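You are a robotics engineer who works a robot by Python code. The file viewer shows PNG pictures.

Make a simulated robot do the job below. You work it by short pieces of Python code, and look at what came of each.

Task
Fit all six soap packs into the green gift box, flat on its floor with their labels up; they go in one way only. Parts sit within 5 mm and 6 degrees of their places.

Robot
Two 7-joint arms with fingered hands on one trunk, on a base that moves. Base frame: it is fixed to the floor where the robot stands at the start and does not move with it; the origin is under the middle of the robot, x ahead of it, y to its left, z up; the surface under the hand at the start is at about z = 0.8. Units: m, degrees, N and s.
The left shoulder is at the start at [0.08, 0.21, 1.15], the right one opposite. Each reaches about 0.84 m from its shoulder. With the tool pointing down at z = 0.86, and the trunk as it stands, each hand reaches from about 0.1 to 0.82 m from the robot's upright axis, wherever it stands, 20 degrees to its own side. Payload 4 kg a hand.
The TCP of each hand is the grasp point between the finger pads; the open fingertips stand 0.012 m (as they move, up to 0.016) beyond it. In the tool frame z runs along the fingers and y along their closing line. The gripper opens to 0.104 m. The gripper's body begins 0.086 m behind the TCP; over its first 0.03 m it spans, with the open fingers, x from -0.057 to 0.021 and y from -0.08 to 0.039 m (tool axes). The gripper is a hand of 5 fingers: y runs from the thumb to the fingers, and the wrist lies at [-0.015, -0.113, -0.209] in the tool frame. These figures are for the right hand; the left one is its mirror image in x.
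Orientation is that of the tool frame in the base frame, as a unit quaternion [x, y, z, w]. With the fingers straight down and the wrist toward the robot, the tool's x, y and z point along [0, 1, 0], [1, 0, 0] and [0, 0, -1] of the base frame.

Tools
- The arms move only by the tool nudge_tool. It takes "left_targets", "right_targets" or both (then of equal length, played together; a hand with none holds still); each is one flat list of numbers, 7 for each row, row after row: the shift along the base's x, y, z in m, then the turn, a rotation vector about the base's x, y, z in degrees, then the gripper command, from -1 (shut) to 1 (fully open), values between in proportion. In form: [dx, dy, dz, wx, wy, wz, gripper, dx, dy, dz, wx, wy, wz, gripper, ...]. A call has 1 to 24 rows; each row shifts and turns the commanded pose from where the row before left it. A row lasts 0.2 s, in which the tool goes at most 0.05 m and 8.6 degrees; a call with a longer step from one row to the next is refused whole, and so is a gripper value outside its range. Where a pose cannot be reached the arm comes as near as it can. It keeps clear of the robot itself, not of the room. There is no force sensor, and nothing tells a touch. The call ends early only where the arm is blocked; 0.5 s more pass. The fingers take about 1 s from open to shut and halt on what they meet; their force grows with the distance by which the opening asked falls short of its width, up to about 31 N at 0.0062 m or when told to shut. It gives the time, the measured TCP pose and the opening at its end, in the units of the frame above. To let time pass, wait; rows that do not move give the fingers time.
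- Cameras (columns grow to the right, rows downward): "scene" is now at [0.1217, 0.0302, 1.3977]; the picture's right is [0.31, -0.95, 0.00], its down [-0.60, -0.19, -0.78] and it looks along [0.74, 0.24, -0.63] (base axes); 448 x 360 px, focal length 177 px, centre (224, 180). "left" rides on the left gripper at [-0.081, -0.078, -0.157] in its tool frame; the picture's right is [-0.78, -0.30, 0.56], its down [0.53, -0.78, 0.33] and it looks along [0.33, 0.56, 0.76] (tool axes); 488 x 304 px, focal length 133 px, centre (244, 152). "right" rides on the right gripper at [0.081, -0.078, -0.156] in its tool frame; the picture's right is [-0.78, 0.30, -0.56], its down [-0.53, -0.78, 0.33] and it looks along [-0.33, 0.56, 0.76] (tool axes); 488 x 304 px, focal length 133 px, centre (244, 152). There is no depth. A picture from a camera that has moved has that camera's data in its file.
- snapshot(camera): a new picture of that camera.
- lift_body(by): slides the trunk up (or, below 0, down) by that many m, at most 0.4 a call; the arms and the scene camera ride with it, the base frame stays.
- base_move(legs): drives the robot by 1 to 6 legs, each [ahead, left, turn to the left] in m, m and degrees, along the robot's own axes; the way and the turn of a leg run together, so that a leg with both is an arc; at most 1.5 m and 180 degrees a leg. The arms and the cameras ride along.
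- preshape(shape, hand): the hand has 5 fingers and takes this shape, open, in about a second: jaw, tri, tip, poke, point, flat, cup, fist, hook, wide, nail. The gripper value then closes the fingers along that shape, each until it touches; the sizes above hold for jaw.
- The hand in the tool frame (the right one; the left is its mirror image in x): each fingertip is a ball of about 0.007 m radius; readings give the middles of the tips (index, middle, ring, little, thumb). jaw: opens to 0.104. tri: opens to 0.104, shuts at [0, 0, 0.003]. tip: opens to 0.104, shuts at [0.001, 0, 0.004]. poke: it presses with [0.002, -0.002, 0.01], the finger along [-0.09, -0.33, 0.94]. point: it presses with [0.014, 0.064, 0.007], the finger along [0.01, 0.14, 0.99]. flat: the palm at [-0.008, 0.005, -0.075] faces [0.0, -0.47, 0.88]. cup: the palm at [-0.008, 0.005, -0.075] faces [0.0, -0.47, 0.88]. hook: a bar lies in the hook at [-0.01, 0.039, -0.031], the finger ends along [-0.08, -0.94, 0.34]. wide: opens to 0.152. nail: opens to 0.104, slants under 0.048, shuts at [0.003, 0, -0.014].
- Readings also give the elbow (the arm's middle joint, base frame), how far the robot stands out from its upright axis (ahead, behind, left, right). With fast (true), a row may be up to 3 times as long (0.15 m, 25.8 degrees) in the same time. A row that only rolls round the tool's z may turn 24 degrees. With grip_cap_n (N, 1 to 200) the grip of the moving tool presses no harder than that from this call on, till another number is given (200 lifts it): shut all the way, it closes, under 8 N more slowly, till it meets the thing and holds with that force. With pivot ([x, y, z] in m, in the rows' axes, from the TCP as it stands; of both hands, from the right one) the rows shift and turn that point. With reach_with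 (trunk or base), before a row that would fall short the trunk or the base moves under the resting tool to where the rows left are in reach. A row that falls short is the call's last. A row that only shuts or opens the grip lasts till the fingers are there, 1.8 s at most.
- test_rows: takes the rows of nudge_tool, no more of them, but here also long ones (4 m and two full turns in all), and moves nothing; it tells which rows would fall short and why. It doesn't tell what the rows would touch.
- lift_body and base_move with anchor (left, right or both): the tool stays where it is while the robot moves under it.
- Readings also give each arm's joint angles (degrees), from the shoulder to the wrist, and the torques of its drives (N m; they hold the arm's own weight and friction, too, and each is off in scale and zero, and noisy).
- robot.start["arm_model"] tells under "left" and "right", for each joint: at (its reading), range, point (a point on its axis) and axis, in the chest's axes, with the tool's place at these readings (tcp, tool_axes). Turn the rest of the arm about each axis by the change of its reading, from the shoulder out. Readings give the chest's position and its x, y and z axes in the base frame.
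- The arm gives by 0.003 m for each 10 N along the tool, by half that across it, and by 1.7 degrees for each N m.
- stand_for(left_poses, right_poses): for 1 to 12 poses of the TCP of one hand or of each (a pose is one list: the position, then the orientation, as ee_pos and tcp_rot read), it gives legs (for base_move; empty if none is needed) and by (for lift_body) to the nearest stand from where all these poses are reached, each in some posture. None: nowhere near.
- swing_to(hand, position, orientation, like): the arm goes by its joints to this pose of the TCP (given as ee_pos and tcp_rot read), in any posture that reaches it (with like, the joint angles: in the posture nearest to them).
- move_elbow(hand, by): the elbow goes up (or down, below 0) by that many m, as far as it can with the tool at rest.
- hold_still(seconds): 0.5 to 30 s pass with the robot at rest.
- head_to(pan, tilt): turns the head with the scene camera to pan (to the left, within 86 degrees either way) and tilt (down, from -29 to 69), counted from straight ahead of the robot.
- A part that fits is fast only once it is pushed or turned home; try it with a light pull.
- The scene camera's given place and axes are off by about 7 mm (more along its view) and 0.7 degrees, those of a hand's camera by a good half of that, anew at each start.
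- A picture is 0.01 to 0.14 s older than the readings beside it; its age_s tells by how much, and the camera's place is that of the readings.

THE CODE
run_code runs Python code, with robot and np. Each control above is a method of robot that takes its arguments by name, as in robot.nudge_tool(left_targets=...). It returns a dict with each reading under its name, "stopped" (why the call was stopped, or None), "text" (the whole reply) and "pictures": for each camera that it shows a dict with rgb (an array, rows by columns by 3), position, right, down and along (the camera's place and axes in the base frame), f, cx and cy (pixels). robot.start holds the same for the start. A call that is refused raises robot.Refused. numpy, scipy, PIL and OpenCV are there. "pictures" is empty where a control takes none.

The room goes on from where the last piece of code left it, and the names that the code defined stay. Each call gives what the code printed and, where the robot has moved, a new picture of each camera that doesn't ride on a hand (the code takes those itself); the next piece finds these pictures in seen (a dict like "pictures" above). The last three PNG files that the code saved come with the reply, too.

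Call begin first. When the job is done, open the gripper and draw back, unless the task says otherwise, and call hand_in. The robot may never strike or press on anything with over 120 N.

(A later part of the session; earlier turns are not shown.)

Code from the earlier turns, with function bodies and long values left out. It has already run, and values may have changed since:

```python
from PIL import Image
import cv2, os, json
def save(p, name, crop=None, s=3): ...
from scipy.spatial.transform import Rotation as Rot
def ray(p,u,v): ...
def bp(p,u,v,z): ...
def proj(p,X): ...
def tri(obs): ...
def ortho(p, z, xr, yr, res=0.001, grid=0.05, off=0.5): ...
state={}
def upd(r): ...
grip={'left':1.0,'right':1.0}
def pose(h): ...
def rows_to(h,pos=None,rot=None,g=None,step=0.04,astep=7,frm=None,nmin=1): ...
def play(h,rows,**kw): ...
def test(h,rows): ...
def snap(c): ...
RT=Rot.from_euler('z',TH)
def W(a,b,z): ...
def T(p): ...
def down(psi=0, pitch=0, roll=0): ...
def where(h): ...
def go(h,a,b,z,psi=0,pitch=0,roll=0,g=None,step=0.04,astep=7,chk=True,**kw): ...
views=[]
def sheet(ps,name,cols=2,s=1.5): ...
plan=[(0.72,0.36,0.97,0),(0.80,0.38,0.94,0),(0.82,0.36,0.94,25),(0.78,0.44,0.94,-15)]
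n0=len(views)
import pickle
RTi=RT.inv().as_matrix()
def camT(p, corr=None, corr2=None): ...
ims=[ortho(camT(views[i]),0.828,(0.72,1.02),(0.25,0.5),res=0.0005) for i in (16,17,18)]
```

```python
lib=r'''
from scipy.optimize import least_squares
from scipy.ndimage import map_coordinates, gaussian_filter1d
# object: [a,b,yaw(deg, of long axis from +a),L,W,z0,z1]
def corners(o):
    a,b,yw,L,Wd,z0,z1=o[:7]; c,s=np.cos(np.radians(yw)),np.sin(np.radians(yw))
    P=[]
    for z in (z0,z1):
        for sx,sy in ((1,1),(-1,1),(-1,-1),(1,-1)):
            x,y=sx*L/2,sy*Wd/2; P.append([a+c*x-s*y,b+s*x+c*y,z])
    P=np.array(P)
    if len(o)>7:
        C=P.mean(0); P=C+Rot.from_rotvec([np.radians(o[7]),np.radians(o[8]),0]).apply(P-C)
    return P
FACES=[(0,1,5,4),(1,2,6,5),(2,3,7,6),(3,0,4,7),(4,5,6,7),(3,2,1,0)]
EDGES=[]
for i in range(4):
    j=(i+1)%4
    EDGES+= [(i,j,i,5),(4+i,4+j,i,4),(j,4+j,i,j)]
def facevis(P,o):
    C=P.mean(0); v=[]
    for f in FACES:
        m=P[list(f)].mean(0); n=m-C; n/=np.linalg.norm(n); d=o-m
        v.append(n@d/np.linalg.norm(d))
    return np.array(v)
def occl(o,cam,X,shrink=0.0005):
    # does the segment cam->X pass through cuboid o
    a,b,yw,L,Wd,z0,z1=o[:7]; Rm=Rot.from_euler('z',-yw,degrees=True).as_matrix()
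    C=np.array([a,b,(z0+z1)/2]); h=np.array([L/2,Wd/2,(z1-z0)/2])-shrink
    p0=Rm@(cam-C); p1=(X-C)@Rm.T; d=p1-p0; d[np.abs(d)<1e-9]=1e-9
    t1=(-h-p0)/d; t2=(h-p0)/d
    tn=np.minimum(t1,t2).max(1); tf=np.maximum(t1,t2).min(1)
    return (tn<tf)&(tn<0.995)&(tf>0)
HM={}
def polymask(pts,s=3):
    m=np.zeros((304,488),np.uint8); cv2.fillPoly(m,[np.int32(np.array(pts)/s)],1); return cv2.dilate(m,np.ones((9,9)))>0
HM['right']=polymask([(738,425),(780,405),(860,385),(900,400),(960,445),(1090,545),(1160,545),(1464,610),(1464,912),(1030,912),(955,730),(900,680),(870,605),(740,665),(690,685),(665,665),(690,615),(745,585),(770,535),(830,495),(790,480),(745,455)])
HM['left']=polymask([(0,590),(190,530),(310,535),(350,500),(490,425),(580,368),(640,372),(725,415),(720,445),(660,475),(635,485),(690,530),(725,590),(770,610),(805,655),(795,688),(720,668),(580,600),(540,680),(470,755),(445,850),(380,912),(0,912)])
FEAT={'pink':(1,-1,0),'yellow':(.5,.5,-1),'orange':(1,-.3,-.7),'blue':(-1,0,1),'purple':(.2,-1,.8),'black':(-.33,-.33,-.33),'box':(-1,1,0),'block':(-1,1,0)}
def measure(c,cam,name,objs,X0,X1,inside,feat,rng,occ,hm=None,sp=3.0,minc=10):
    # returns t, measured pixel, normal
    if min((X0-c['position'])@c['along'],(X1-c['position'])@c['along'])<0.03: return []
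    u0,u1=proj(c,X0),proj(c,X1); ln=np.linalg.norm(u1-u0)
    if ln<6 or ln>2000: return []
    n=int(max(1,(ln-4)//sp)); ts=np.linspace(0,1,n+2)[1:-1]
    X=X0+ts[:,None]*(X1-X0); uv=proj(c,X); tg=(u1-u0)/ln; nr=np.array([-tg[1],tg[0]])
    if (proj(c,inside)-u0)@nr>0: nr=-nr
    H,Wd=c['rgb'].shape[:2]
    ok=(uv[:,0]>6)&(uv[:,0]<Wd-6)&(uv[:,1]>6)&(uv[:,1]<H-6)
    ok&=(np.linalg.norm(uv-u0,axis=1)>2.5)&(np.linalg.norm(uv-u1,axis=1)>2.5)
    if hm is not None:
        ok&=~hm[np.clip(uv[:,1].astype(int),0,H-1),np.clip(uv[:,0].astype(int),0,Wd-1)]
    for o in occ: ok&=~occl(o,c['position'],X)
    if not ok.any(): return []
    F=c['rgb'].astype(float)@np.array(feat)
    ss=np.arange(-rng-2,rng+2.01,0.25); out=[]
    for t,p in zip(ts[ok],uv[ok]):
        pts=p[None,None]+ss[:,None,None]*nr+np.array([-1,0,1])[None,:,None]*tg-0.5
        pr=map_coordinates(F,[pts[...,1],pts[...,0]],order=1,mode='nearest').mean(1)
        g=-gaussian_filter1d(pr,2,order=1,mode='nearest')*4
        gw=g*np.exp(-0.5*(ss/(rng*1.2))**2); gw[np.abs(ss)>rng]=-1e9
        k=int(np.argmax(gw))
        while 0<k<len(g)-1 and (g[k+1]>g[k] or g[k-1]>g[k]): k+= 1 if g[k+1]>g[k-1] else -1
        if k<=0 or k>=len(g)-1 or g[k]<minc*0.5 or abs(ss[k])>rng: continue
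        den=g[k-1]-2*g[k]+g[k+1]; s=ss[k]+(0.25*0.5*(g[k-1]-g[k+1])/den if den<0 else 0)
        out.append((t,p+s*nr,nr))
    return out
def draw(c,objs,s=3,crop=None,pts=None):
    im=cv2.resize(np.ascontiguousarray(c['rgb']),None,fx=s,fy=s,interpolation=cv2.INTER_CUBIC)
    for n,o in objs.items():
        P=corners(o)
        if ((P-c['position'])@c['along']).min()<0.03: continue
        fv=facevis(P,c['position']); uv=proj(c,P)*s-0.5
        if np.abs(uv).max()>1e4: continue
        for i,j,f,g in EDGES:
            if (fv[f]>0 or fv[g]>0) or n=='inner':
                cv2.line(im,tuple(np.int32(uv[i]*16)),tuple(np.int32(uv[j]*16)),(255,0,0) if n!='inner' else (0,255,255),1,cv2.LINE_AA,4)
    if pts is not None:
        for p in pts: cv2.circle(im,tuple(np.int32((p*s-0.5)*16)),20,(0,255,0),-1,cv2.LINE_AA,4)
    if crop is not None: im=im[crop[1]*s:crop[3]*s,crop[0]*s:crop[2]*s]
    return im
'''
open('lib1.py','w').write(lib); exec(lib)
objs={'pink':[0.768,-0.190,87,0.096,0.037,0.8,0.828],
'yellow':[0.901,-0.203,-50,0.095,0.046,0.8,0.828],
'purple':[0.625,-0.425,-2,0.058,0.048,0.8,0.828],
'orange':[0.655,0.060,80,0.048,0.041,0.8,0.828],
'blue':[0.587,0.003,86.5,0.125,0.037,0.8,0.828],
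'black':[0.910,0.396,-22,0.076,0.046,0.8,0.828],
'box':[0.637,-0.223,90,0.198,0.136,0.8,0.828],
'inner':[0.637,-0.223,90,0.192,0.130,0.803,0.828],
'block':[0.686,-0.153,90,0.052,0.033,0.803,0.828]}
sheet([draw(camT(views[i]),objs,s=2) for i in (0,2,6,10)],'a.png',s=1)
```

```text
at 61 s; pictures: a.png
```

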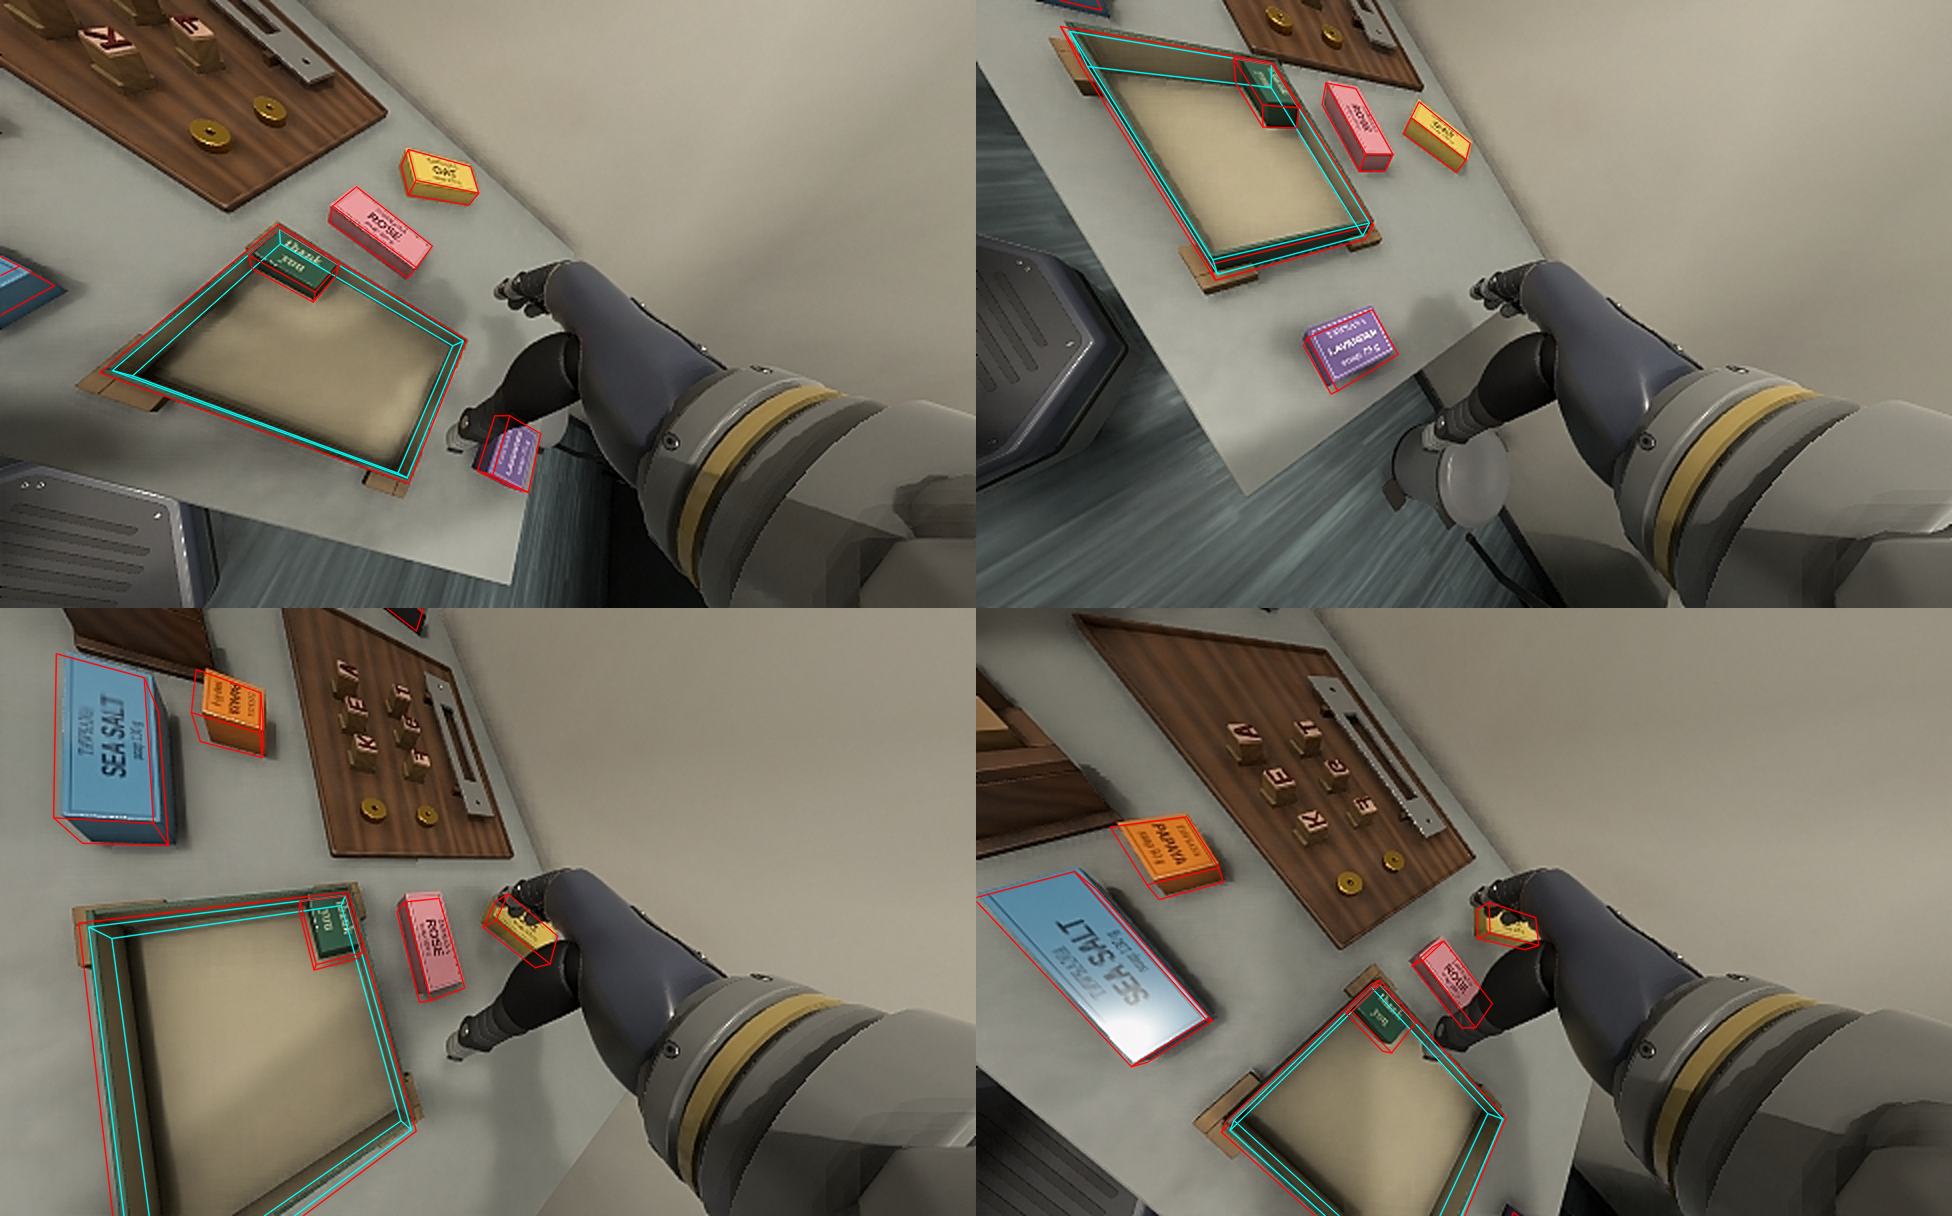

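```python
lib2=r'''
PACKS=['pink','yellow','purple','orange','blue','black']
def boxobjs(bx,zt):
    a,b,yw,L,Wd,t,zr,zf,bl,bw,zb=bx
    c,s=np.cos(np.radians(yw)),np.sin(np.radians(yw))
    x,y=L/2-bl/2,-(Wd/2-bw/2)
    return {'box':[a,b,yw,L+2*t,Wd+2*t,zt,zr],'inner':[a,b,yw,L,Wd,zf,zr],'block':[a+c*x-s*y,b+s*x+c*y,yw,bl,bw,zf,zb]}
def collect(c,cam,objs,names,rng,hm='auto',extra=()):
    M=[]
    if isinstance(hm,str): hm=HM.get(cam)
    for n in names:
        o=objs[n]; P=corners(o); fv=facevis(P,c['position']); C=P.mean(0)
        occ=[objs[m] for m in objs if m!=n and m not in('inner','box','block')]+list(extra)
        if n in PACKS and 'box' in objs and not occl(objs['box'],C+[0,0,1.],C[None]*1.0)[0]: occ.append(objs['box'])
        if n in('box','inner'): pass
        for i,j,f,g in EDGES:
            sil=(fv[f]>0)!=(fv[g]>0); feat=np.array(FEAT.get(n,(0,0,0)),float); ins=C; r_=rng
            if n=='inner':
                if not(i>=4 and j>=4): continue
                feat=-np.array(FEAT['box'],float); ins=P[4:].mean(0); r_=min(rng,2.5)
                occ2=occ+[np.array(objs['block'])+[0,0,0,.008,.008,0,.003]]
            elif n=='box':
                if not sil or not(i>=4 and j>=4): continue
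                occ2=occ; r_=min(rng,2.5)
            elif n=='block':
                if not sil: continue
                # only edges on the two free faces (1 and 0)
                if f not in(0,1) and g not in(0,1): continue
                occ2=occ
                if i<4 and j<4 and (c['position'][0]>objs['block'][0]-0.02 and f==0): continue
            else:
                if not sil: continue
                occ2=occ
            for t,p,nr in measure(c,cam,n,objs,P[i],P[j],ins,feat,r_,occ2,hm,minc=6 if n in('box','inner','block') else 10):
                M.append((n,i,j,t,p,nr))
    return M
def packM(M):
    D={}
    for n,i,j,t,p,nr in M: D.setdefault(n,[]).append((i,j,t,p[0],p[1],nr[0],nr[1]))
    return {n:np.array(v) for n,v in D.items()}
def resM(c,D,CO):
    out=[]
    for n,A in D.items():
        P=CO[n]; X=P[A[:,0].astype(int)]*(1-A[:,2:3])+P[A[:,1].astype(int)]*A[:,2:3]
        out.append(((proj(c,X)-A[:,3:5])*A[:,5:7]).sum(1))
    return np.concatenate(out) if out else np.zeros(0)
def rob(r,s=0.4): return np.sign(r)*np.sqrt(2*np.log1p(0.5*(r/s)**2))
'''
open('lib2.py','w').write(lib2); exec(lib2)
NV=len(views)
x0=np.concatenate([[0.8],[0.637,-0.223,90,0.192,0.130,0.003,0.828,0.803,0.052,0.033,0.828]]+[list(objs[n][:5])+[0.028] for n in PACKS]+[np.zeros(12),np.zeros(6*NV)])
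def unpack(x):
    zt=x[0]; O=boxobjs(x[1:12],zt)
    for k,n in enumerate(PACKS):
        q=x[12+6*k:18+6*k]; O[n]=list(q[:5])+[zt,zt+q[5]]
    cc={'right':x[48:54],'left':x[54:60]}
    return O,cc,x[60:].reshape(-1,6)
def visnames(c,O,dmax=0.42):
    return [n for n in O if np.linalg.norm(corners(O[n]).mean(0)-c['position'])<dmax]
import time
def bundle(x,rngs,views):
    for rng in rngs:
        O,cc,vc=unpack(x); Ds=[]
        for k,p in enumerate(views):
            c=camT(p,cc[p['cam']],vc[k]); Ds.append(packM(collect(c,p['cam'],O,visnames(c,O),rng)))
        def fun(x):
            O,cc,vc=unpack(x); CO={n:corners(o) for n,o in O.items()}; R=[]
            for k,p in enumerate(views):
                R.append(rob(resM(camT(p,cc[p['cam']],vc[k]),Ds[k],CO),max(0.4,rng/5))*0.5)
            R.append((vc/np.array([.001]*3+[.003]*3)).ravel())
            for h in cc: R.append(cc[h]/np.array([.004]*3+[.008]*3))
            R.append([(x[8]-x[0]-0.003)/0.002,(x[11]-x[7])/0.002])
            hs=x[17:48:6]; R.append((hs-hs.mean())/0.001)
            return np.concatenate(R)
        sc=np.ones(len(x))*0.001; sc[3]=0.5; sc[14:48:6]=0.5
        s=least_squares(fun,x,x_scale=sc,max_nfev=8); x=s.x
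        print(rng,s.cost,len(s.fun))
    return x,Ds
t0=time.time(); x1,Ds=bundle(x0,[6,4,3,2],views); print(time.time()-t0)
O,cc,vc=unpack(x1)
np.set_printoptions(suppress=True,precision=4,linewidth=160)
for n,o in O.items(): print(n,np.array(o))
print(cc); print(vc*1000)
```

```text
6 94.10205594620723 3500
4 84.20738043456586 4055
3 117.42418091164888 4072
2 202.93290313255753 4072
91.79532217979431
box [ 0.6319 -0.2173 89.7604  0.197   0.1373  0.7973  0.8323]
inner [ 0.6319 -0.2173 89.7604  0.1906  0.1309  0.7992  0.8323]
block [ 0.683  -0.1468 89.7604  0.0492  0.0292  0.7992  0.8328]
pink [ 0.7646 -0.1829 85.724   0.0984  0.0386  0.7973  0.8282]
yellow [  0.8987  -0.1957 -48.8294   0.0978   0.0473   0.7973   0.829 ]
purple [ 0.6197 -0.4172 -4.2133  0.059   0.0491  0.7973  0.8275]
orange [ 0.6516  0.0668 80.4767  0.0478  0.0383  0.7973  0.8282]
blue [ 0.5814  0.0076 86.2042  0.128   0.038   0.7973  0.8284]
black [  0.9059   0.3962 -21.9727   0.0786   0.0486   0.7973   0.8282]
{'right': array([-0.0034, -0.0009, -0.0076, -0.0033, -0.001 , -0.0034]), 'left': array([ 0.0019,  0.0026,  0.0027, -0.0008, -0.0002,  0.004 ])}
[[ 0.4639 -0.1357  0.0978 -0.0295 -1.4709  0.0383]
 [-0.5792 -0.4594 -0.3293  0.4836 -1.8765  0.6374]
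 [-0.332  -0.2345 -0.0768 -0.6076 -0.2534 -1.5354]
 [ 0.9051 -0.169   0.3524  1.3091  0.3527  0.2757]
 [ 0.2963 -0.6637 -0.0508  1.394   0.6241 -0.0158]
 [-0.3193  0.1108  0.1513  0.6968  0.4264  0.3911]
 [ 0.5894  0.9482 -0.0849  0.5425 -1.4857 -0.7808]
 [ 0.1069 -0.8302 -0.2188  1.4463 -0.0201  0.718 ]
 [-0.6316  0.4687 -0.3982 -1.0927 -0.7819 -0.0852]
 [-0.27    0.7606  0.3979 -3.4207  1.1476  0.6219]
 [ 0.0172  0.2259  0.3323  0.0136  1.7135 -0.2874]
 [-0.3021 -0.0879 -0.4715 -0.5004  1.3902 -1.3915]
 [-0.5002 -0.15    0.163   0.1844  0.3339  1.7695]
 [-0.0582 -0.0903 -0.0838  0.5984 -0.8374 -1.0054]
 [ 0.4003  0.2538 -0.2515 -1.4802  0.5948  0.1772]
 [-0.0922  0.1983  0.1819 -0.2901 -0.6915  0.5724]
 [-0.0835  0.0408  0.053  -0.1415 -0.2838 -0.0078]
 [ 0.0658 -0.2781  0.0451  0.863   0.1945 -0.1436]
 [ 0.2296  0.2    -0.1087 -0.5369  0.7539  0.1369]]
at 61 s; pictures: none, as the robot has not moved
```

```python
cells={'pink':(10,4),'yellow':(10,5),'purple':(6,5),'orange':(5,4),'blue':(13,4),'black':(8,5)}
def solve(G,left,pl,sols):
    if not left: sols.append(dict(pl)); return
    v,u=np.argwhere(G==0)[0]
    for n in left:
        for w,h in {cells[n],cells[n][::-1]}:
            if u+w<=19 and v+h<=13 and not G[v:v+h,u:u+w].any():
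                G[v:v+h,u:u+w]=1; pl[n]=(int(u),int(v),w,h); solve(G,[m for m in left if m!=n],pl,sols); del pl[n]; G[v:v+h,u:u+w]=0
G=np.zeros((13,19),int); G[:3,:5]=1; sols=[]; solve(G,list(cells),{},sols)
for s in sols:
    print(s); A=np.full((13,19),'#')
    for n,(u,v,w,h) in s.items(): A[v:v+h,u:u+w]={'pink':'R','yellow':'Y','purple':'L','orange':'O','blue':'B','black':'K'}[n]
    print('\n'.join(' '.join(r) for r in A))
def pts_of(D): return np.vstack([A[:,3:5] for A in D.values()])
sheet([draw(camT(views[i],cc['right'],vc[i]),O,s=3,crop=(0,0,290,304)) for i in (4,6)],'a.png',s=1)
for k,p in enumerate(views):
    r_=resM(camT(p,cc[p['cam']],vc[k]),Ds[k],{n:corners(o) for n,o in O.items()}); print(k,len(r_),'%.2f'%np.median(np.abs(r_)),end=' | ')
```

```text
{'yellow': (5, 0, 10, 5), 'blue': (15, 0, 4, 13), 'purple': (0, 3, 5, 6), 'orange': (5, 5, 5, 4), 'black': (10, 5, 5, 8), 'pink': (0, 9, 10, 4)}
# # # # # Y Y Y Y Y Y Y Y Y Y B B B B
# # # # # Y Y Y Y Y Y Y Y Y Y B B B B
# # # # # Y Y Y Y Y Y Y Y Y Y B B B B
L L L L L Y Y Y Y Y Y Y Y Y Y B B B B
L L L L L Y Y Y Y Y Y Y Y Y Y B B B B
L L L L L O O O O O K K K K K B B B B
L L L L L O O O O O K K K K K B B B B
L L L L L O O O O O K K K K K B B B B
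L L L L L O O O O O K K K K K B B B B
R R R R R R R R R R K K K K K B B B B
R R R R R R R R R R K K K K K B B B B
R R R R R R R R R R K K K K K B B B B
R R R R R R R R R R K K K K K B B B B
0 356 0.13 | 1 269 0.10 | 2 212 0.20 | 3 397 0.11 | 4 489 0.20 | 5 352 0.17 | 6 458 0.21 | 7 214 0.11 | 8 183 0.09 | 9 121 0.14 | 10 271 0.19 | 11 180 0.30 | 12 85 0.22 | 13 124 0.21 | 14 142 0.16 | 15 17 0.08 | 16 19 0.07 | 17 27 0.05 | 18 22 0.08 |
at 61 s; pictures: a.png
```

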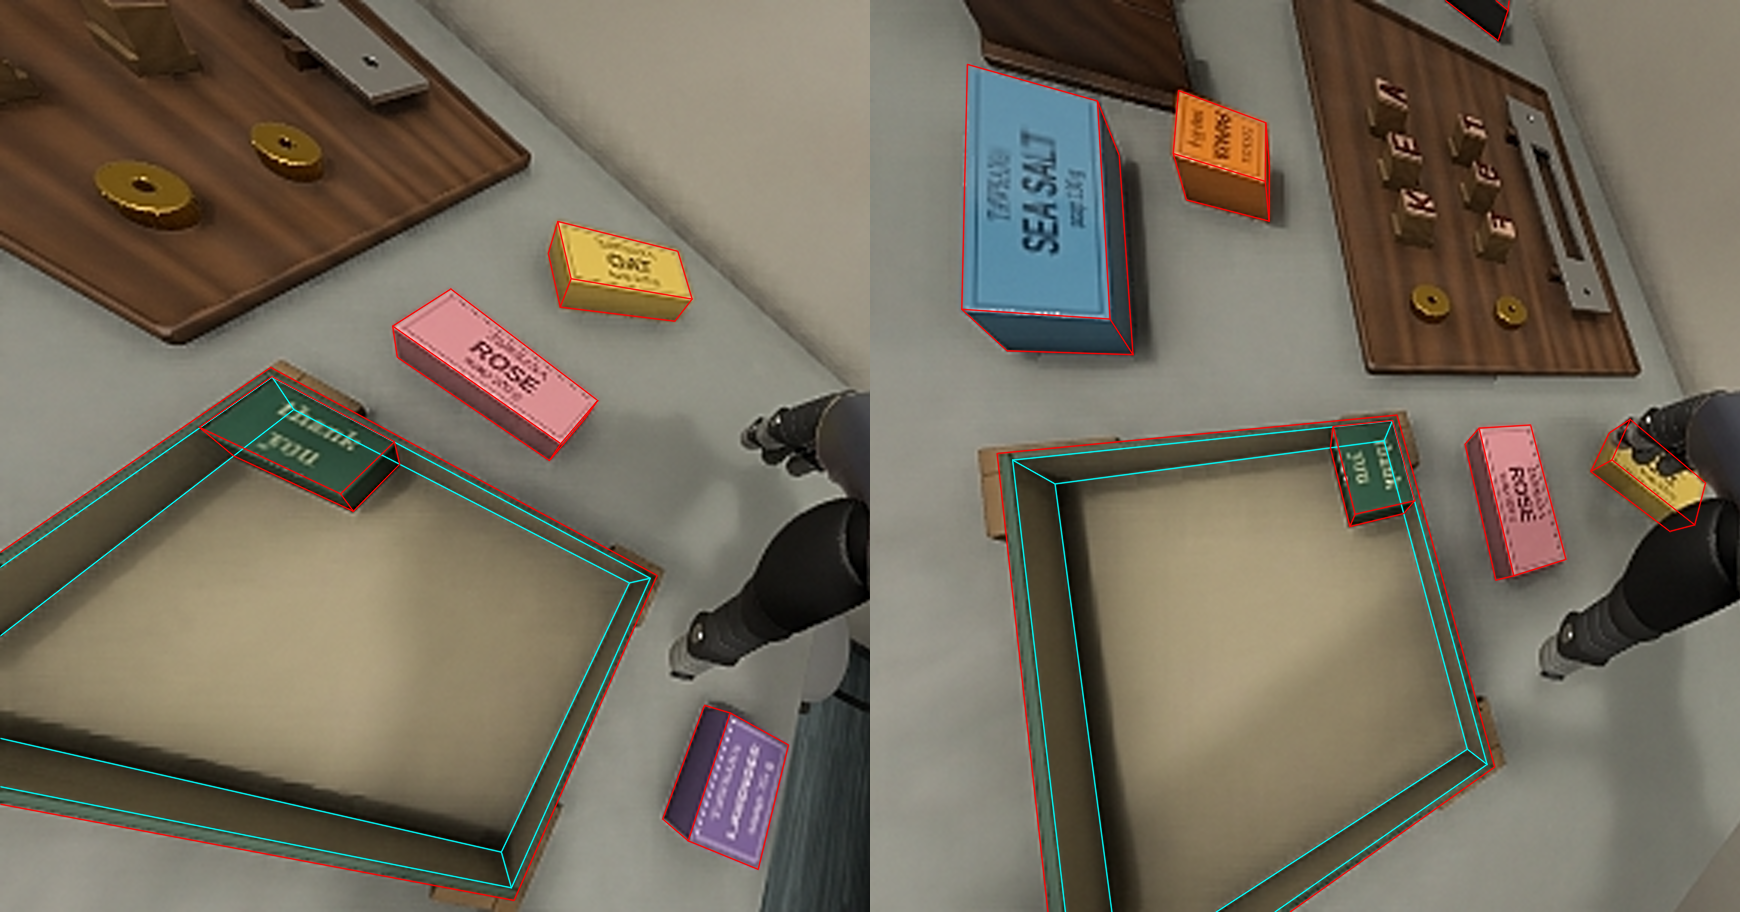

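```python
SOL=sols[0]
go('left',0.60,0.33,1.02,0)
r=upd(robot.preshape(shape='tri',hand='right')); grip['right']=1
print(state['right_gripper_width'],state['right_fingertips'])
gp=[]
for g in (0.6,0.3,0.1,-0.1,-0.3,-0.6):
    play('right',[[0,0,0,0,0,0,g]])
    print(g,state['right_gripper_width'],state['right_fingertips']); gp.append(snap('right')); gp[-1]['tips']=state['right_fingertips']
sheet([p['rgb'][100:260,200:360] for p in gp],'a.png',cols=3,s=3)
```

```text
0.1022 [[0.0078, 0.0585, 0.0034], [-0.009, 0.0593, 0.0043], [-0.0258, -0.0072, -0.0522], [-0.037, -0.009, -0.0572], [0.0007, -0.0586, 0.0016]]
0.6 0.0816 [[0.009, 0.049, 0.0034], [-0.009, 0.0481, 0.0038], [-0.0252, -0.0068, -0.0548], [-0.0356, -0.0076, -0.0619], [-0.001, -0.0488, 0.0024]]
0.3 0.0672 [[0.0094, 0.041, 0.0046], [-0.0096, 0.0413, 0.0043], [-0.0256, -0.0074, -0.0554], [-0.0356, -0.01, -0.0616], [-0.0003, -0.0411, 0.003]]
0.1 0.0532 [[0.0084, 0.0342, 0.0037], [-0.0089, 0.0345, 0.0032], [-0.0244, -0.007, -0.0558], [-0.0363, -0.0079, -0.0622], [0.0, -0.0328, 0.0028]]
-0.1 0.0462 [[0.0098, 0.0296, 0.0036], [-0.0089, 0.0313, 0.004], [-0.0252, -0.0078, -0.0553], [-0.0365, -0.0074, -0.0609], [-0.0005, -0.0311, 0.0036]]
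-0.3 0.032 [[0.0074, 0.0213, 0.0035], [-0.0089, 0.0207, 0.0027], [-0.025, -0.0068, -0.0567], [-0.0365, -0.0082, -0.0636], [0.0009, -0.0154, 0.0012]]
-0.6 0.0205 [[0.0082, 0.0156, 0.0027], [-0.0092, 0.0159, 0.0025], [-0.025, -0.0077, -0.0556], [-0.037, -0.0081, -0.0621], [-0.0003, -0.0128, 0.0018]]
at 69 s; pictures: scene, a.png
```

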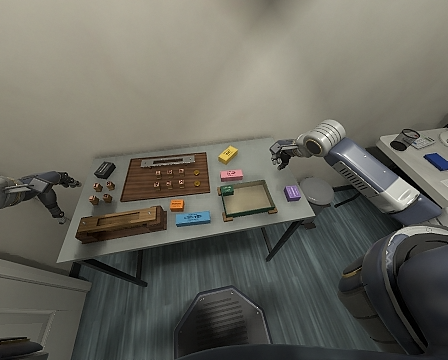

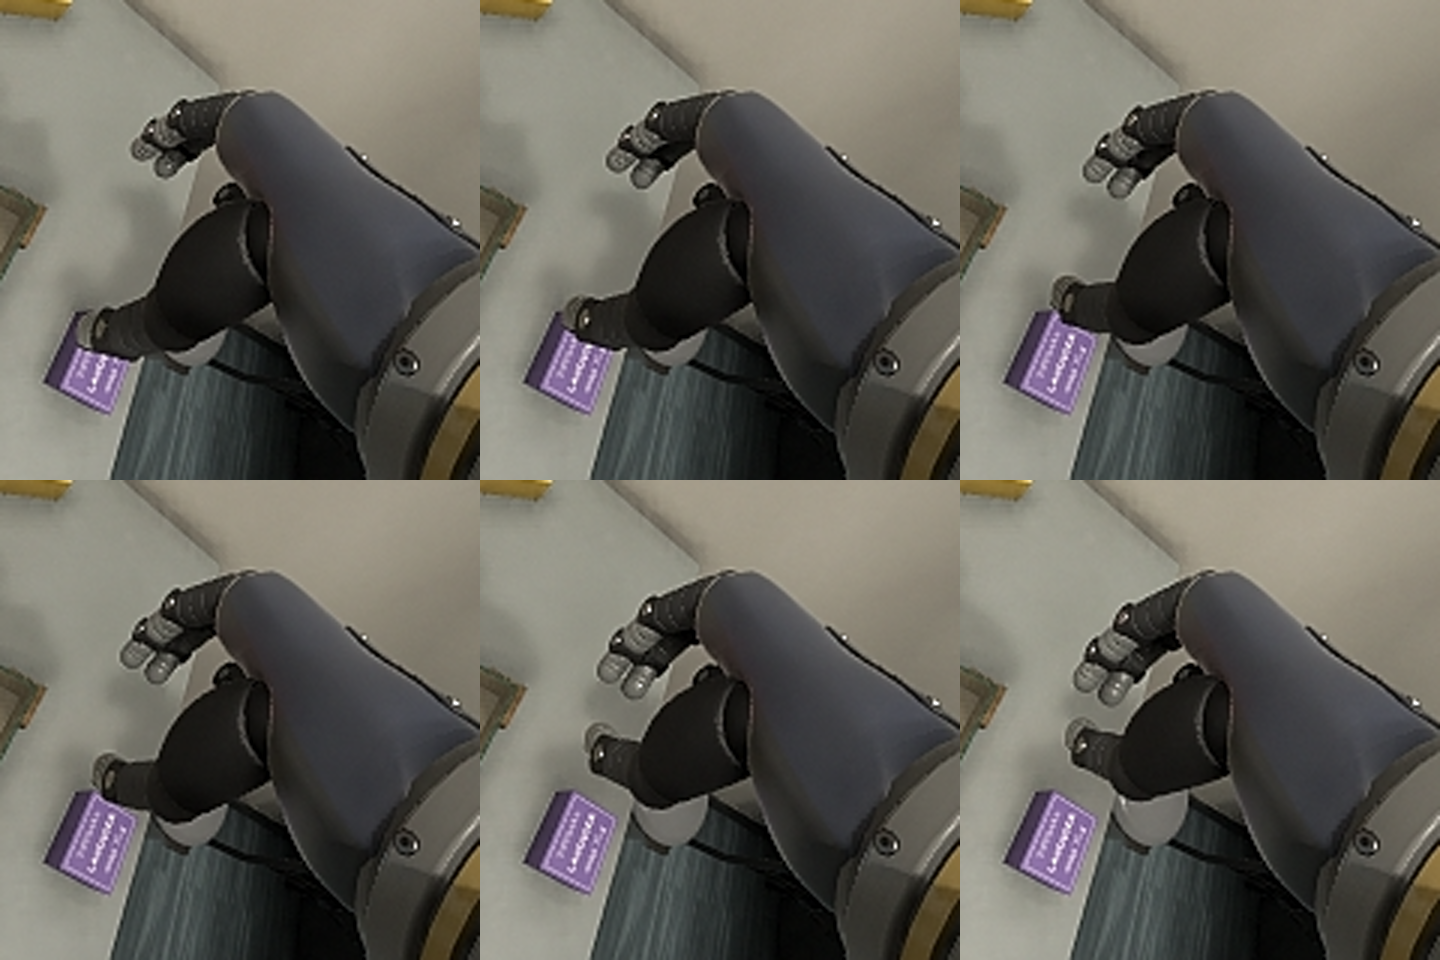

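```python
play('right',[[0,0,0,0,0,0,0.6]])
plan=[(0.70,-0.30,0.93,0,25,0),(0.66,-0.30,0.93,0,-22,0),(0.68,-0.33,0.93,0,0,25),(0.68,-0.25,0.93,0,0,-25),(0.66,-0.24,0.91,90,0,0),(0.68,-0.16,0.92,75,0,0)]
n0=len(views)
for a,b,z,psi,pi,ro in plan:
    r=go('right',a,b,z,psi,pi,ro)
    if r is None: continue
    where('right'); views.append(snap('right'))
sheet(views[n0:],'a.png',cols=3,s=1.2)
```

```text
right T [ 0.7013 -0.2999  0.9292] psi -0.1 z [-0.413 -0.002 -0.911] w 0.0829 J [46.0, 73.2, -79.8, 73.1, 65.6, -83.0, 25.2] elbow [ 0.418 -0.459  1.136]
right T [ 0.6591 -0.3013  0.93  ] psi -0.1 z [ 0.37   0.009 -0.929] w 0.0829 J [89.2, 47.7, -102.6, 114.3, 14.5, -46.4, 38.7] elbow [ 0.217 -0.465  1.029]
right T [ 0.679  -0.3305  0.9302] psi -0.3 z [ 0.006  0.42  -0.907] w 0.0829 J [77.6, 67.4, -91.1, 89.8, 82.4, -47.3, 15.2] elbow [ 0.273 -0.515  1.113]
right T [ 0.6802 -0.2469  0.9307] psi -0.1 z [-0.006 -0.423 -0.906] w 0.0829 J [40.1, 80.2, -103.0, 100.6, 33.9, -83.9, 61.3] elbow [ 0.448 -0.444  1.182]
right T [ 0.6618 -0.2417  0.9094] psi 90.1 z [-0.001  0.006 -1.   ] w 0.0829 J [51.1, 75.6, -93.3, 70.0, 114.4, -71.5, -78.7] elbow [ 0.4   -0.48   1.155]
right T [ 0.6776 -0.1598  0.9189] psi 75.3 z [-0.005 -0.009 -1.   ] w 0.0829 J [44.5, 79.0, -96.6, 78.2, 108.1, -55.2, -50.8] elbow [ 0.432 -0.46   1.172]
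at 82 s; pictures: scene, a.png
```

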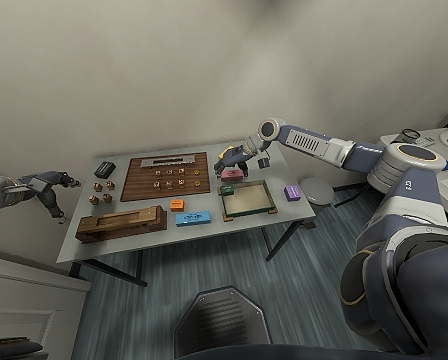

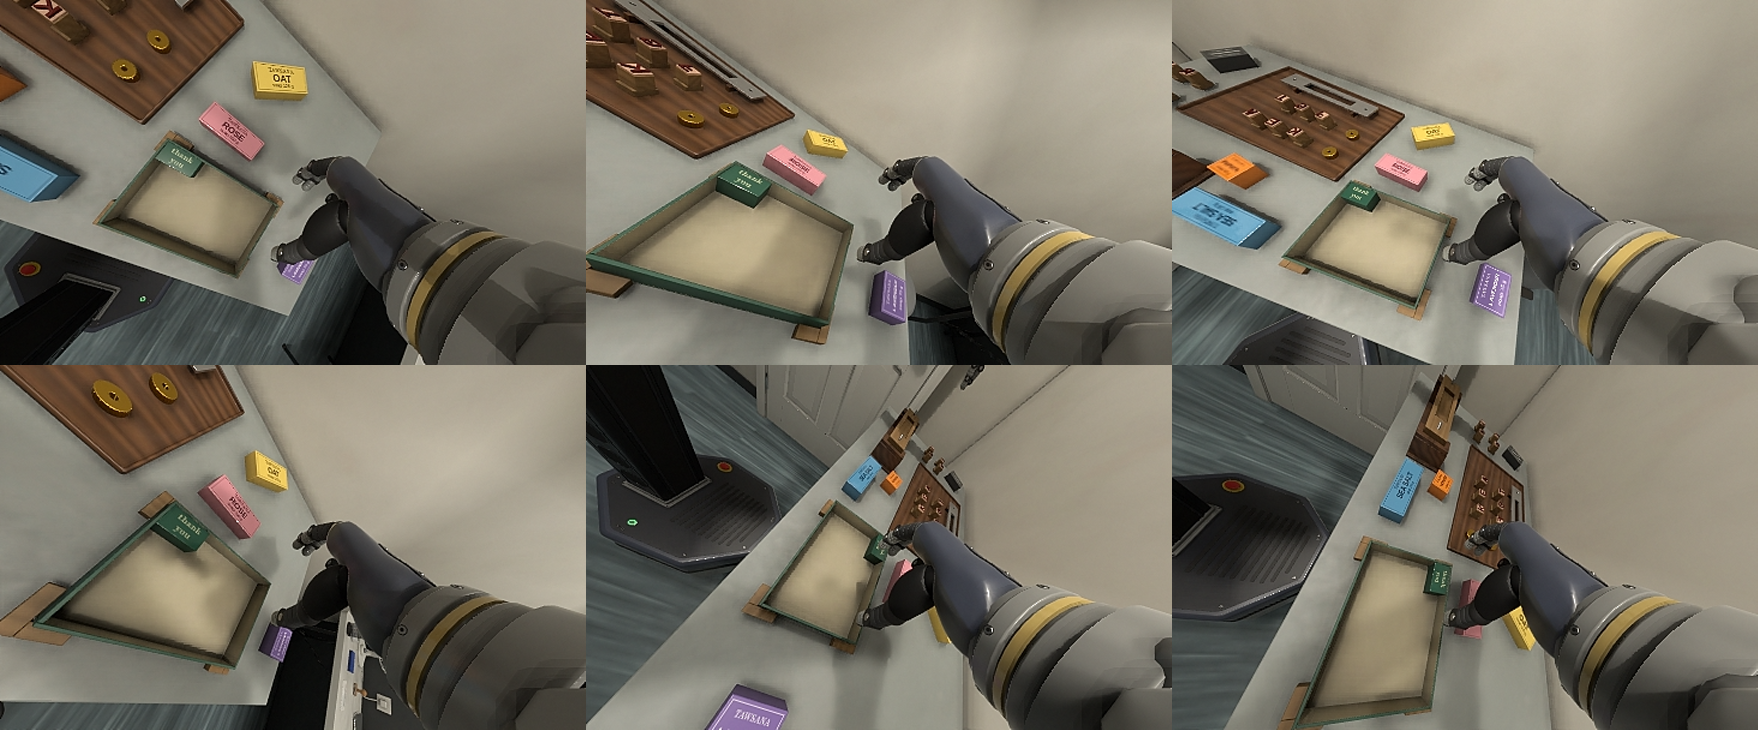

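```python
pickle.dump(views,open('views.pkl','wb'))
HM['right']=HM['right']|polymask([(730,420),(800,410),(830,500),(760,560),(690,600),(670,660),(660,600),(690,540),(720,500)])
from scipy.sparse import lil_matrix
def bundle(x,rngs,views,ps=0.0008,rs=0.002):
    for rng in rngs:
        O,cc,vc=unpack(x); Ds=[]
        for k,p in enumerate(views):
            c=camT(p,cc[p['cam']],vc[k]); Ds.append(packM(collect(c,p['cam'],O,visnames(c,O),rng)))
        def fun(x):
            O,cc,vc=unpack(x); CO={n:corners(o) for n,o in O.items()}; R=[]
            for k,p in enumerate(views):
                R.append(rob(resM(camT(p,cc[p['cam']],vc[k]),Ds[k],CO),max(0.4,rng/5))*0.5)
            R.append((vc/np.array([ps]*3+[rs]*3)).ravel())
            for h in cc: R.append(cc[h]/np.array([.005]*3+[.008]*3))
            R.append([(x[8]-x[0]-0.003)/0.002,(x[11]-x[7])/0.002])
            hs=x[17:48:6]; R.append((hs-hs.mean())/0.0003)
            return np.concatenate(R)
        ns=[sum(len(A) for A in D.values()) for D in Ds]; off=np.concatenate([[0],np.cumsum(ns)])
        def jac(x):
            f0=fun(x); J=np.zeros((len(f0),len(x))); e=1e-6
            for i in range(60):
                y=x.copy(); y[i]+=e; J[:,i]=(fun(y)-f0)/e
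            for i in range(6):
                y=x.copy(); y[60+i::6]+=e; d=(fun(y)-f0)/e
                for k in range(len(views)):
                    J[off[k]:off[k+1],60+6*k+i]=d[off[k]:off[k+1]]; J[off[-1]+6*k+i,60+6*k+i]=d[off[-1]+6*k+i]
            return J
        sc=np.ones(len(x))*0.001; sc[3]=0.5; sc[14:48:6]=0.5
        s=least_squares(fun,x,jac=jac,x_scale=sc,max_nfev=8); x=s.x
        print(rng,s.cost,len(s.fun))
    sd=np.sqrt(np.diag(np.linalg.inv(s.jac.T@s.jac)))
    return x,Ds,sd
x2=np.concatenate([x1,np.zeros(6*(len(views)-NV))])
t0=time.time(); x2,Ds,sd=bundle(x2,[4,2.5,2],views); print(time.time()-t0)
O,cc,vc=unpack(x2)
for n,o in O.items(): print(n,np.array(o))
print(cc); print(sd[:12],sd[48:54]); print(vc[-6:]*1000, vc.std(0)*1000)
```

```text
4 124.31225030982691 5565
2.5 226.08845817917975 5619
2 304.1443446282825 5620
40.60072922706604
box [ 0.632  -0.2167 89.802   0.1973  0.1376  0.8016  0.8368]
inner [ 0.632  -0.2167 89.802   0.1907  0.1309  0.8038  0.8368]
block [ 0.6831 -0.1461 89.802   0.0491  0.0292  0.8038  0.8373]
pink [ 0.7648 -0.1822 85.7809  0.0985  0.0386  0.8016  0.8325]
yellow [  0.8991  -0.1948 -48.7924   0.0981   0.0478   0.8016   0.8327]
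purple [ 0.6201 -0.4167 -4.1417  0.0587  0.0488  0.8016  0.8324]
orange [ 0.6515  0.0674 80.2944  0.048   0.0383  0.8016  0.8326]
blue [ 0.5814  0.0083 86.2148  0.1282  0.0382  0.8016  0.8327]
black [  0.9052   0.3952 -22.0162   0.0779   0.0481   0.8016   0.8326]
{'right': array([-0.0011, -0.003 , -0.0111, -0.004 , -0.0023, -0.0043]), 'left': array([ 0.0009,  0.0019,  0.0012,  0.0012, -0.0003,  0.0042])}
[0.0011 0.0004 0.0004 0.0817 0.0003 0.0002 0.     0.0011 0.0012 0.0002 0.0002 0.0012] [0.0007 0.0006 0.0009 0.0012 0.0011 0.0013]
[[ 0.5247 -0.4074 -0.1039  0.4492 -0.933   1.1338]
 [ 0.7981  0.4686 -0.8561 -0.8917  1.5063 -1.2269]
 [-0.5569 -0.0823  0.0246  0.6383 -1.419   0.5609]
 [ 0.0682  0.0742  0.0728 -0.6285 -0.0763 -0.3703]
 [-0.5888 -0.2349  0.1697  0.1768 -0.6282  1.3304]
 [ 0.1124  0.6442 -0.374  -1.9145 -0.0098 -1.16  ]] [0.4047 0.4198 0.2747 0.9003 0.7271 0.7147]
at 82 s; pictures: none, as the robot has not moved
```

```python
ims=[]
for p in (gp[0],gp[2],gp[4]):
    for corr,col in ((None,(255,0,0)),(cc['right'],(0,255,0))):
        c=camT(p,corr); s=8
        im=cv2.resize(np.ascontiguousarray(p['rgb']),None,fx=s,fy=s,interpolation=cv2.INTER_CUBIC)
        Rq=Rot.from_quat(p['q'])
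        for t in [p['tips'][i] for i in (0,1,4)]:
            X=T(p['tcp']+Rq.apply(t)); uv=proj(c,X); rad=0.007*c['f']/((X-c['position'])@c['along'])
            cv2.circle(im,tuple(np.int32(uv*s)),int(rad*s),col,1,cv2.LINE_AA)
        ims.append(im[130*s:225*s,215*s:280*s])
sheet([ims[i] for i in (0,2,4,1,3,5)],'a.png',cols=3,s=0.8)
```

```text
at 82 s; pictures: a.png
```

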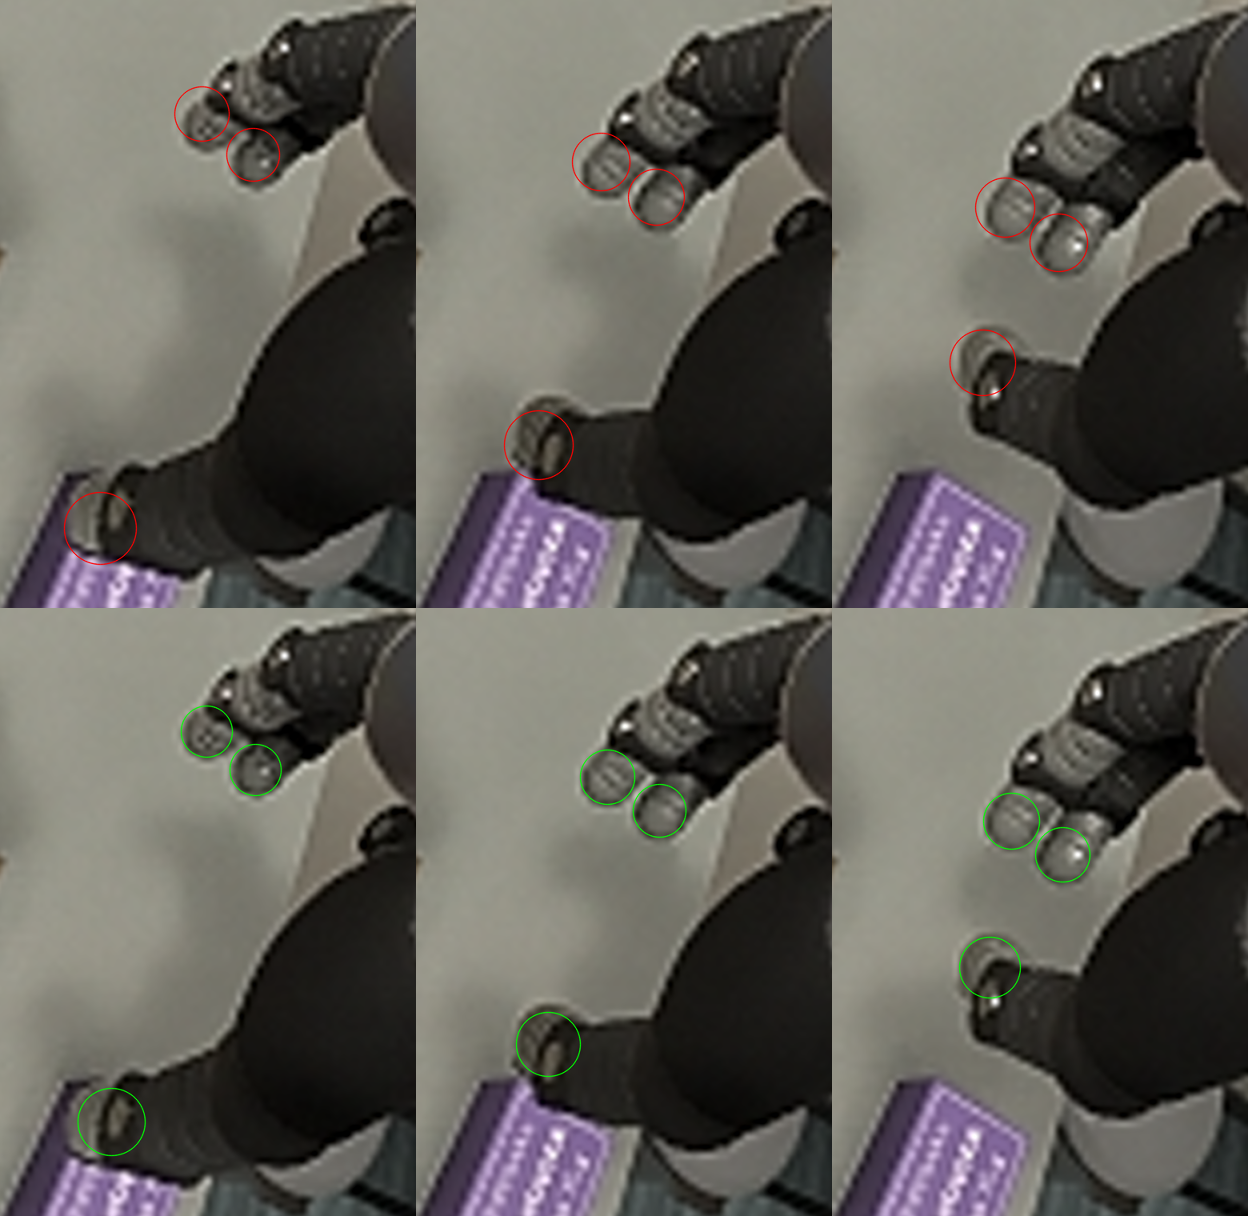

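```python
lib3=r'''
CC={k:v.copy() for k,v in cc.items()}
ZT=float(x2[0]); ZF=ZT+0.003; PH=0.031
DIM={'pink':(.0983,.0383),'yellow':(.0981,.048),'purple':(.0584,.0484),'orange':(.048,.0383),'blue':(.1282,.0382),'black':(.078,.048)}
cmd={}
def resync(h): cmd[h]=pose(h)
def mv(h,pos=None,rot=None,g=None,step=0.04,astep=7,gain=0.3,nmin=1,chk=True,**kw):
    if h not in cmd: resync(h)
    pos=cmd[h][0] if pos is None else np.array(pos,float); rot=cmd[h][1] if rot is None else rot
    rows=rows_to(h,pos,rot,g=g,step=step,astep=astep,frm=cmd[h],nmin=nmin)
    if chk:
        one=[list(np.sum(np.array(rows)[:,:6],0))+[rows[0][6]]]
        t=test(h,rows if len(rows)<=24 else one)['text']
        if not t.startswith('every row is in reach'): raise RuntimeError('NOT MOVED: '+t)
    r=play(h,rows,**kw)
    p,q=pose(h); e=p-pos; w=(q*rot.inv()).as_rotvec()
    if r.get('stopped'): resync(h); raise RuntimeError('stopped '+str(r['stopped']))
    cmd[h]=(pos+gain*e,Rot.from_rotvec(gain*w)*rot)
    state['err']=(np.round(T(e)*1000,1),np.round(np.degrees(T(w)),2))
    return r
def go(h,a,b,z,psi=0,pitch=0,roll=0,**kw): return mv(h,W(a,b,z),down(psi,pitch,roll),**kw)
def rel(h,da=0,db=0,dz=0,dpsi=0,**kw):
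    if h not in cmd: resync(h)
    return mv(h,cmd[h][0]+W(da,db,dz),Rot.from_euler('z',dpsi,degrees=True)*cmd[h][1],**kw)
def setg(h,g,**kw):
    r=play(h,[[0,0,0,0,0,0,g]],**kw); return r
def gfor(w): return float(np.clip(w/0.052-1,-1,1))
_snap=snap if '_snap' not in globals() else _snap
def snap(c):
    p=_snap(c)
    if c!='scene': p['tips']=np.array(state[c+'_fingertips'])
    return p
def handmask(p):
    h=p['cam']
    if h=='scene': return None
    c=camT(p,CC[h]); m=np.zeros((304,488),np.uint8)
    pts=np.array([(800,405),(860,385),(900,400),(960,445),(1090,545),(1160,545),(1464,610),(1464,912),(1030,912),(955,730),(900,680),(870,605),(800,650),(750,620),(738,570),(770,520),(805,478),(815,450)])/3.
    Rq=Rot.from_quat(p['q']); tp=[proj(c,T(p['tcp']+Rq.apply(p['tips'][i]))) for i in (0,1,4)]
    fl=(lambda q:np.stack([488-np.asarray(q,float)[...,0],np.asarray(q,float)[...,1]],-1)) if h=='left' else (lambda q:np.asarray(q,float))
    cv2.fillPoly(m,[np.int32(fl(pts))],1)
    I=lambda q:tuple(int(round(v)) for v in q)
    sg=-1 if h=='left' else 1
    for t,via,base,th in ((tp[0],(6,-9),(272,138),12),(tp[1],(8,-7),(272,148),11),(tp[2],(4,4),(268,198),14)):
        v=t+np.array([sg*via[0],via[1]])
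        cv2.line(m,I(t),I(v),1,th-2); cv2.line(m,I(v),I(fl(base)),1,th)
    return cv2.dilate(m,np.ones((5,5)))>0
def collect2(c,objs,n,rng,hm,held=False,toponly=False):
    M=[]; o=objs[n]; P=corners(o); fv=facevis(P,c['position']); C=P.mean(0)
    occ=[objs[m] for m in objs if m!=n and m not in('inner','box')]
    inbox=occl(objs['box'],np.array([C[0],C[1],1.5]),np.array([[C[0],C[1],0.5]]))[0]
    if inbox:
        a,b,yw,L,Wd,z0,z1=objs['inner']; cs,sn=np.cos(np.radians(yw)),np.sin(np.radians(yw))
        for x,y,l,w in ((L/2+.0015,0,.004,Wd),(-L/2-.0015,0,.004,Wd),(0,Wd/2+.0015,L,.004),(0,-Wd/2-.0015,L,.004)):
            occ.append([a+cs*x-sn*y,b+sn*x+cs*y,yw,l,w,z0,z1])
    else: occ.append(objs['box'])
    for i,j,f,g in EDGES:
        sil=(fv[f]>0)!=(fv[g]>0); top=i>=4 and j>=4
        if toponly and not top: continue
        if sil: ins=C; r_=rng
        elif top and fv[f]>0: ins=P[4:].mean(0); r_=min(rng,2.5)
        else: continue
        if n=='black' and not sil: continue
        for t,p,nr in measure(c,None,n,objs,P[i],P[j],ins,np.array(FEAT[n],float),r_,occ,hm,sp=2.0,minc=8):
            M.append((n,i,j,t,p,nr))
    return M
def withp(o,d):
    o=list(o)+[0,0][:9-len(o)]
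    return [o[0]+d[0],o[1]+d[1],o[2]+d[2],o[3],o[4],o[5]+d[3],o[6]+d[3],o[7]+d[4],o[8]+d[5]]
FREE2=np.array([.005,.005,5,1e-5,1e-3,1e-3]); FREE6=np.array([.005,.005,5,.002,3,3])
def fit(ps,objs,free,fixed=None,rngs=(4,2.5,1.5),toponly=(),ps_=0.0008,rs_=0.002,verbose=True):
    # free: name -> prior sd of (a,b,yaw,z,tilt a,tilt b)
    names=list(free); nf=len(names); x=np.zeros(6*nf+6*len(ps)); hms=[handmask(p) for p in ps]
    pri=np.concatenate([free[n] for n in names]+[[ps_]*3+[rs_]*3 for p in ps])
    def un(x):
        Q=dict(objs)
        for k,n in enumerate(names): Q[n]=withp(objs[n],x[6*k:6*k+6])
        return Q,[camT(p,CC[p['cam']],x[6*nf+6*k:6*nf+6*k+6]) for k,p in enumerate(ps)]
    for rng in rngs:
        Q,cs=un(x); Ds=[]
        for p,c,hm in zip(ps,cs,hms):
            vis=visnames(c,Q); M=[]
            for n in Q:
                if n in free or (n in vis and (fixed is None or n in fixed)):
                    M+=collect2(c,Q,n,rng,hm,toponly=n in toponly) if n in PACKS else collect(c,p['cam'],Q,[n],min(rng,2.5),hm=hm)
            Ds.append(packM(M))
        def fun(y):
            Q,cs=un(y*pri); CO={n:corners(o) for n,o in Q.items()}
            return np.concatenate([rob(resM(c,D,CO),max(0.4,rng/5))*0.5 for c,D in zip(cs,Ds)]+[y])
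        s=least_squares(fun,x/pri,max_nfev=10); x=s.x*pri
    Q,cs=un(x); sd=np.sqrt(np.diag(np.linalg.inv(s.jac.T@s.jac)))*pri
    if verbose:
        for k,n in enumerate(names):
            o=Q[n]; rr=np.concatenate([resM(c,{n:D[n]},{n:corners(o)}) for c,D in zip(cs,Ds) if n in D]+[np.zeros(0)])
            print('%s a %.4f b %.4f yaw %.2f bottom %.4f tilt %.1f %.1f | sd'%(n,o[0],o[1],o[2],o[5],o[7],o[8]),np.round(sd[6*k:6*k+6]*[1000,1000,1,1000,1,1],1),'n',len(rr),'res %.2f'%(np.median(np.abs(rr)) if len(rr) else -1))
        print('view corr',np.round(x[6*nf:].reshape(-1,6)*1000,1).tolist())
    return Q,cs,Ds
def show(c,Q,D=None,name='a.png',crop=(130,80,340,290),s=5):
    Image.fromarray(draw(c,{n:o for n,o in Q.items() if n!='box'},s=s,crop=crop,pts=pts_of(D) if D else None)).save(name)
def slot(n):
    u,v,w,h=SOL[n]; a,b,yw=OB['inner'][:3]; cs,sn=np.cos(np.radians(yw)),np.sin(np.radians(yw))
    x=0.095-(u+w/2)*0.01; y=-(0.065-(v+h/2)*0.01)
    return np.array([a+cs*x-sn*y,b+sn*x+cs*y,yw-(0 if w>h else 90)])
'''
open('lib3.py','w').write(lib3); exec(lib3)
OB={n:list(o) for n,o in O.items()}
for n in PACKS: OB[n][3:5]=DIM[n]; OB[n][6]=ZT+PH
for n in PACKS: print(n,slot(n))
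resync('right')
go('right',0.66,-0.30,0.93,20)
o=OB['purple']
go('right',o[0],o[1],0.875,o[2]); where('right'); print(state['err'])
p=snap('right'); Q,cs,Ds=fit([p],OB,{'purple':FREE2}); show(cs[0],Q,Ds[0])
```

```text
pink [ 0.5871 -0.1715 89.802 ]
yellow [ 0.672  -0.2218 89.802 ]
purple [ 0.6372 -0.1467 -0.198 ]
orange [ 0.627  -0.1966 89.802 ]
blue [ 0.6317 -0.2917 -0.198 ]
black [ 0.6069 -0.2466 -0.198 ]
right T [ 0.6212 -0.4165  0.8774] psi -4.2 z [ 0.    -0.004 -1.   ] w 0.0829 J [83.3, 82.9, -114.4, 99.8, 52.1, -35.9, 41.6] elbow [ 0.251 -0.54   1.2  ]
(array([1.1, 0.3, 2.4]), array([-0.25, -0.03, -0.06]))
purple a 0.6197 b -0.4161 yaw -3.95 bottom 0.8016 tilt -0.0 -0.0 | sd [0.4 0.4 1.  0.  0.  0. ] n 58 res 0.15
view corr [[-0.4, 0.7, 0.5, 0.8, 0.0, -1.6]]
at 85 s; pictures: scene, a.png
```

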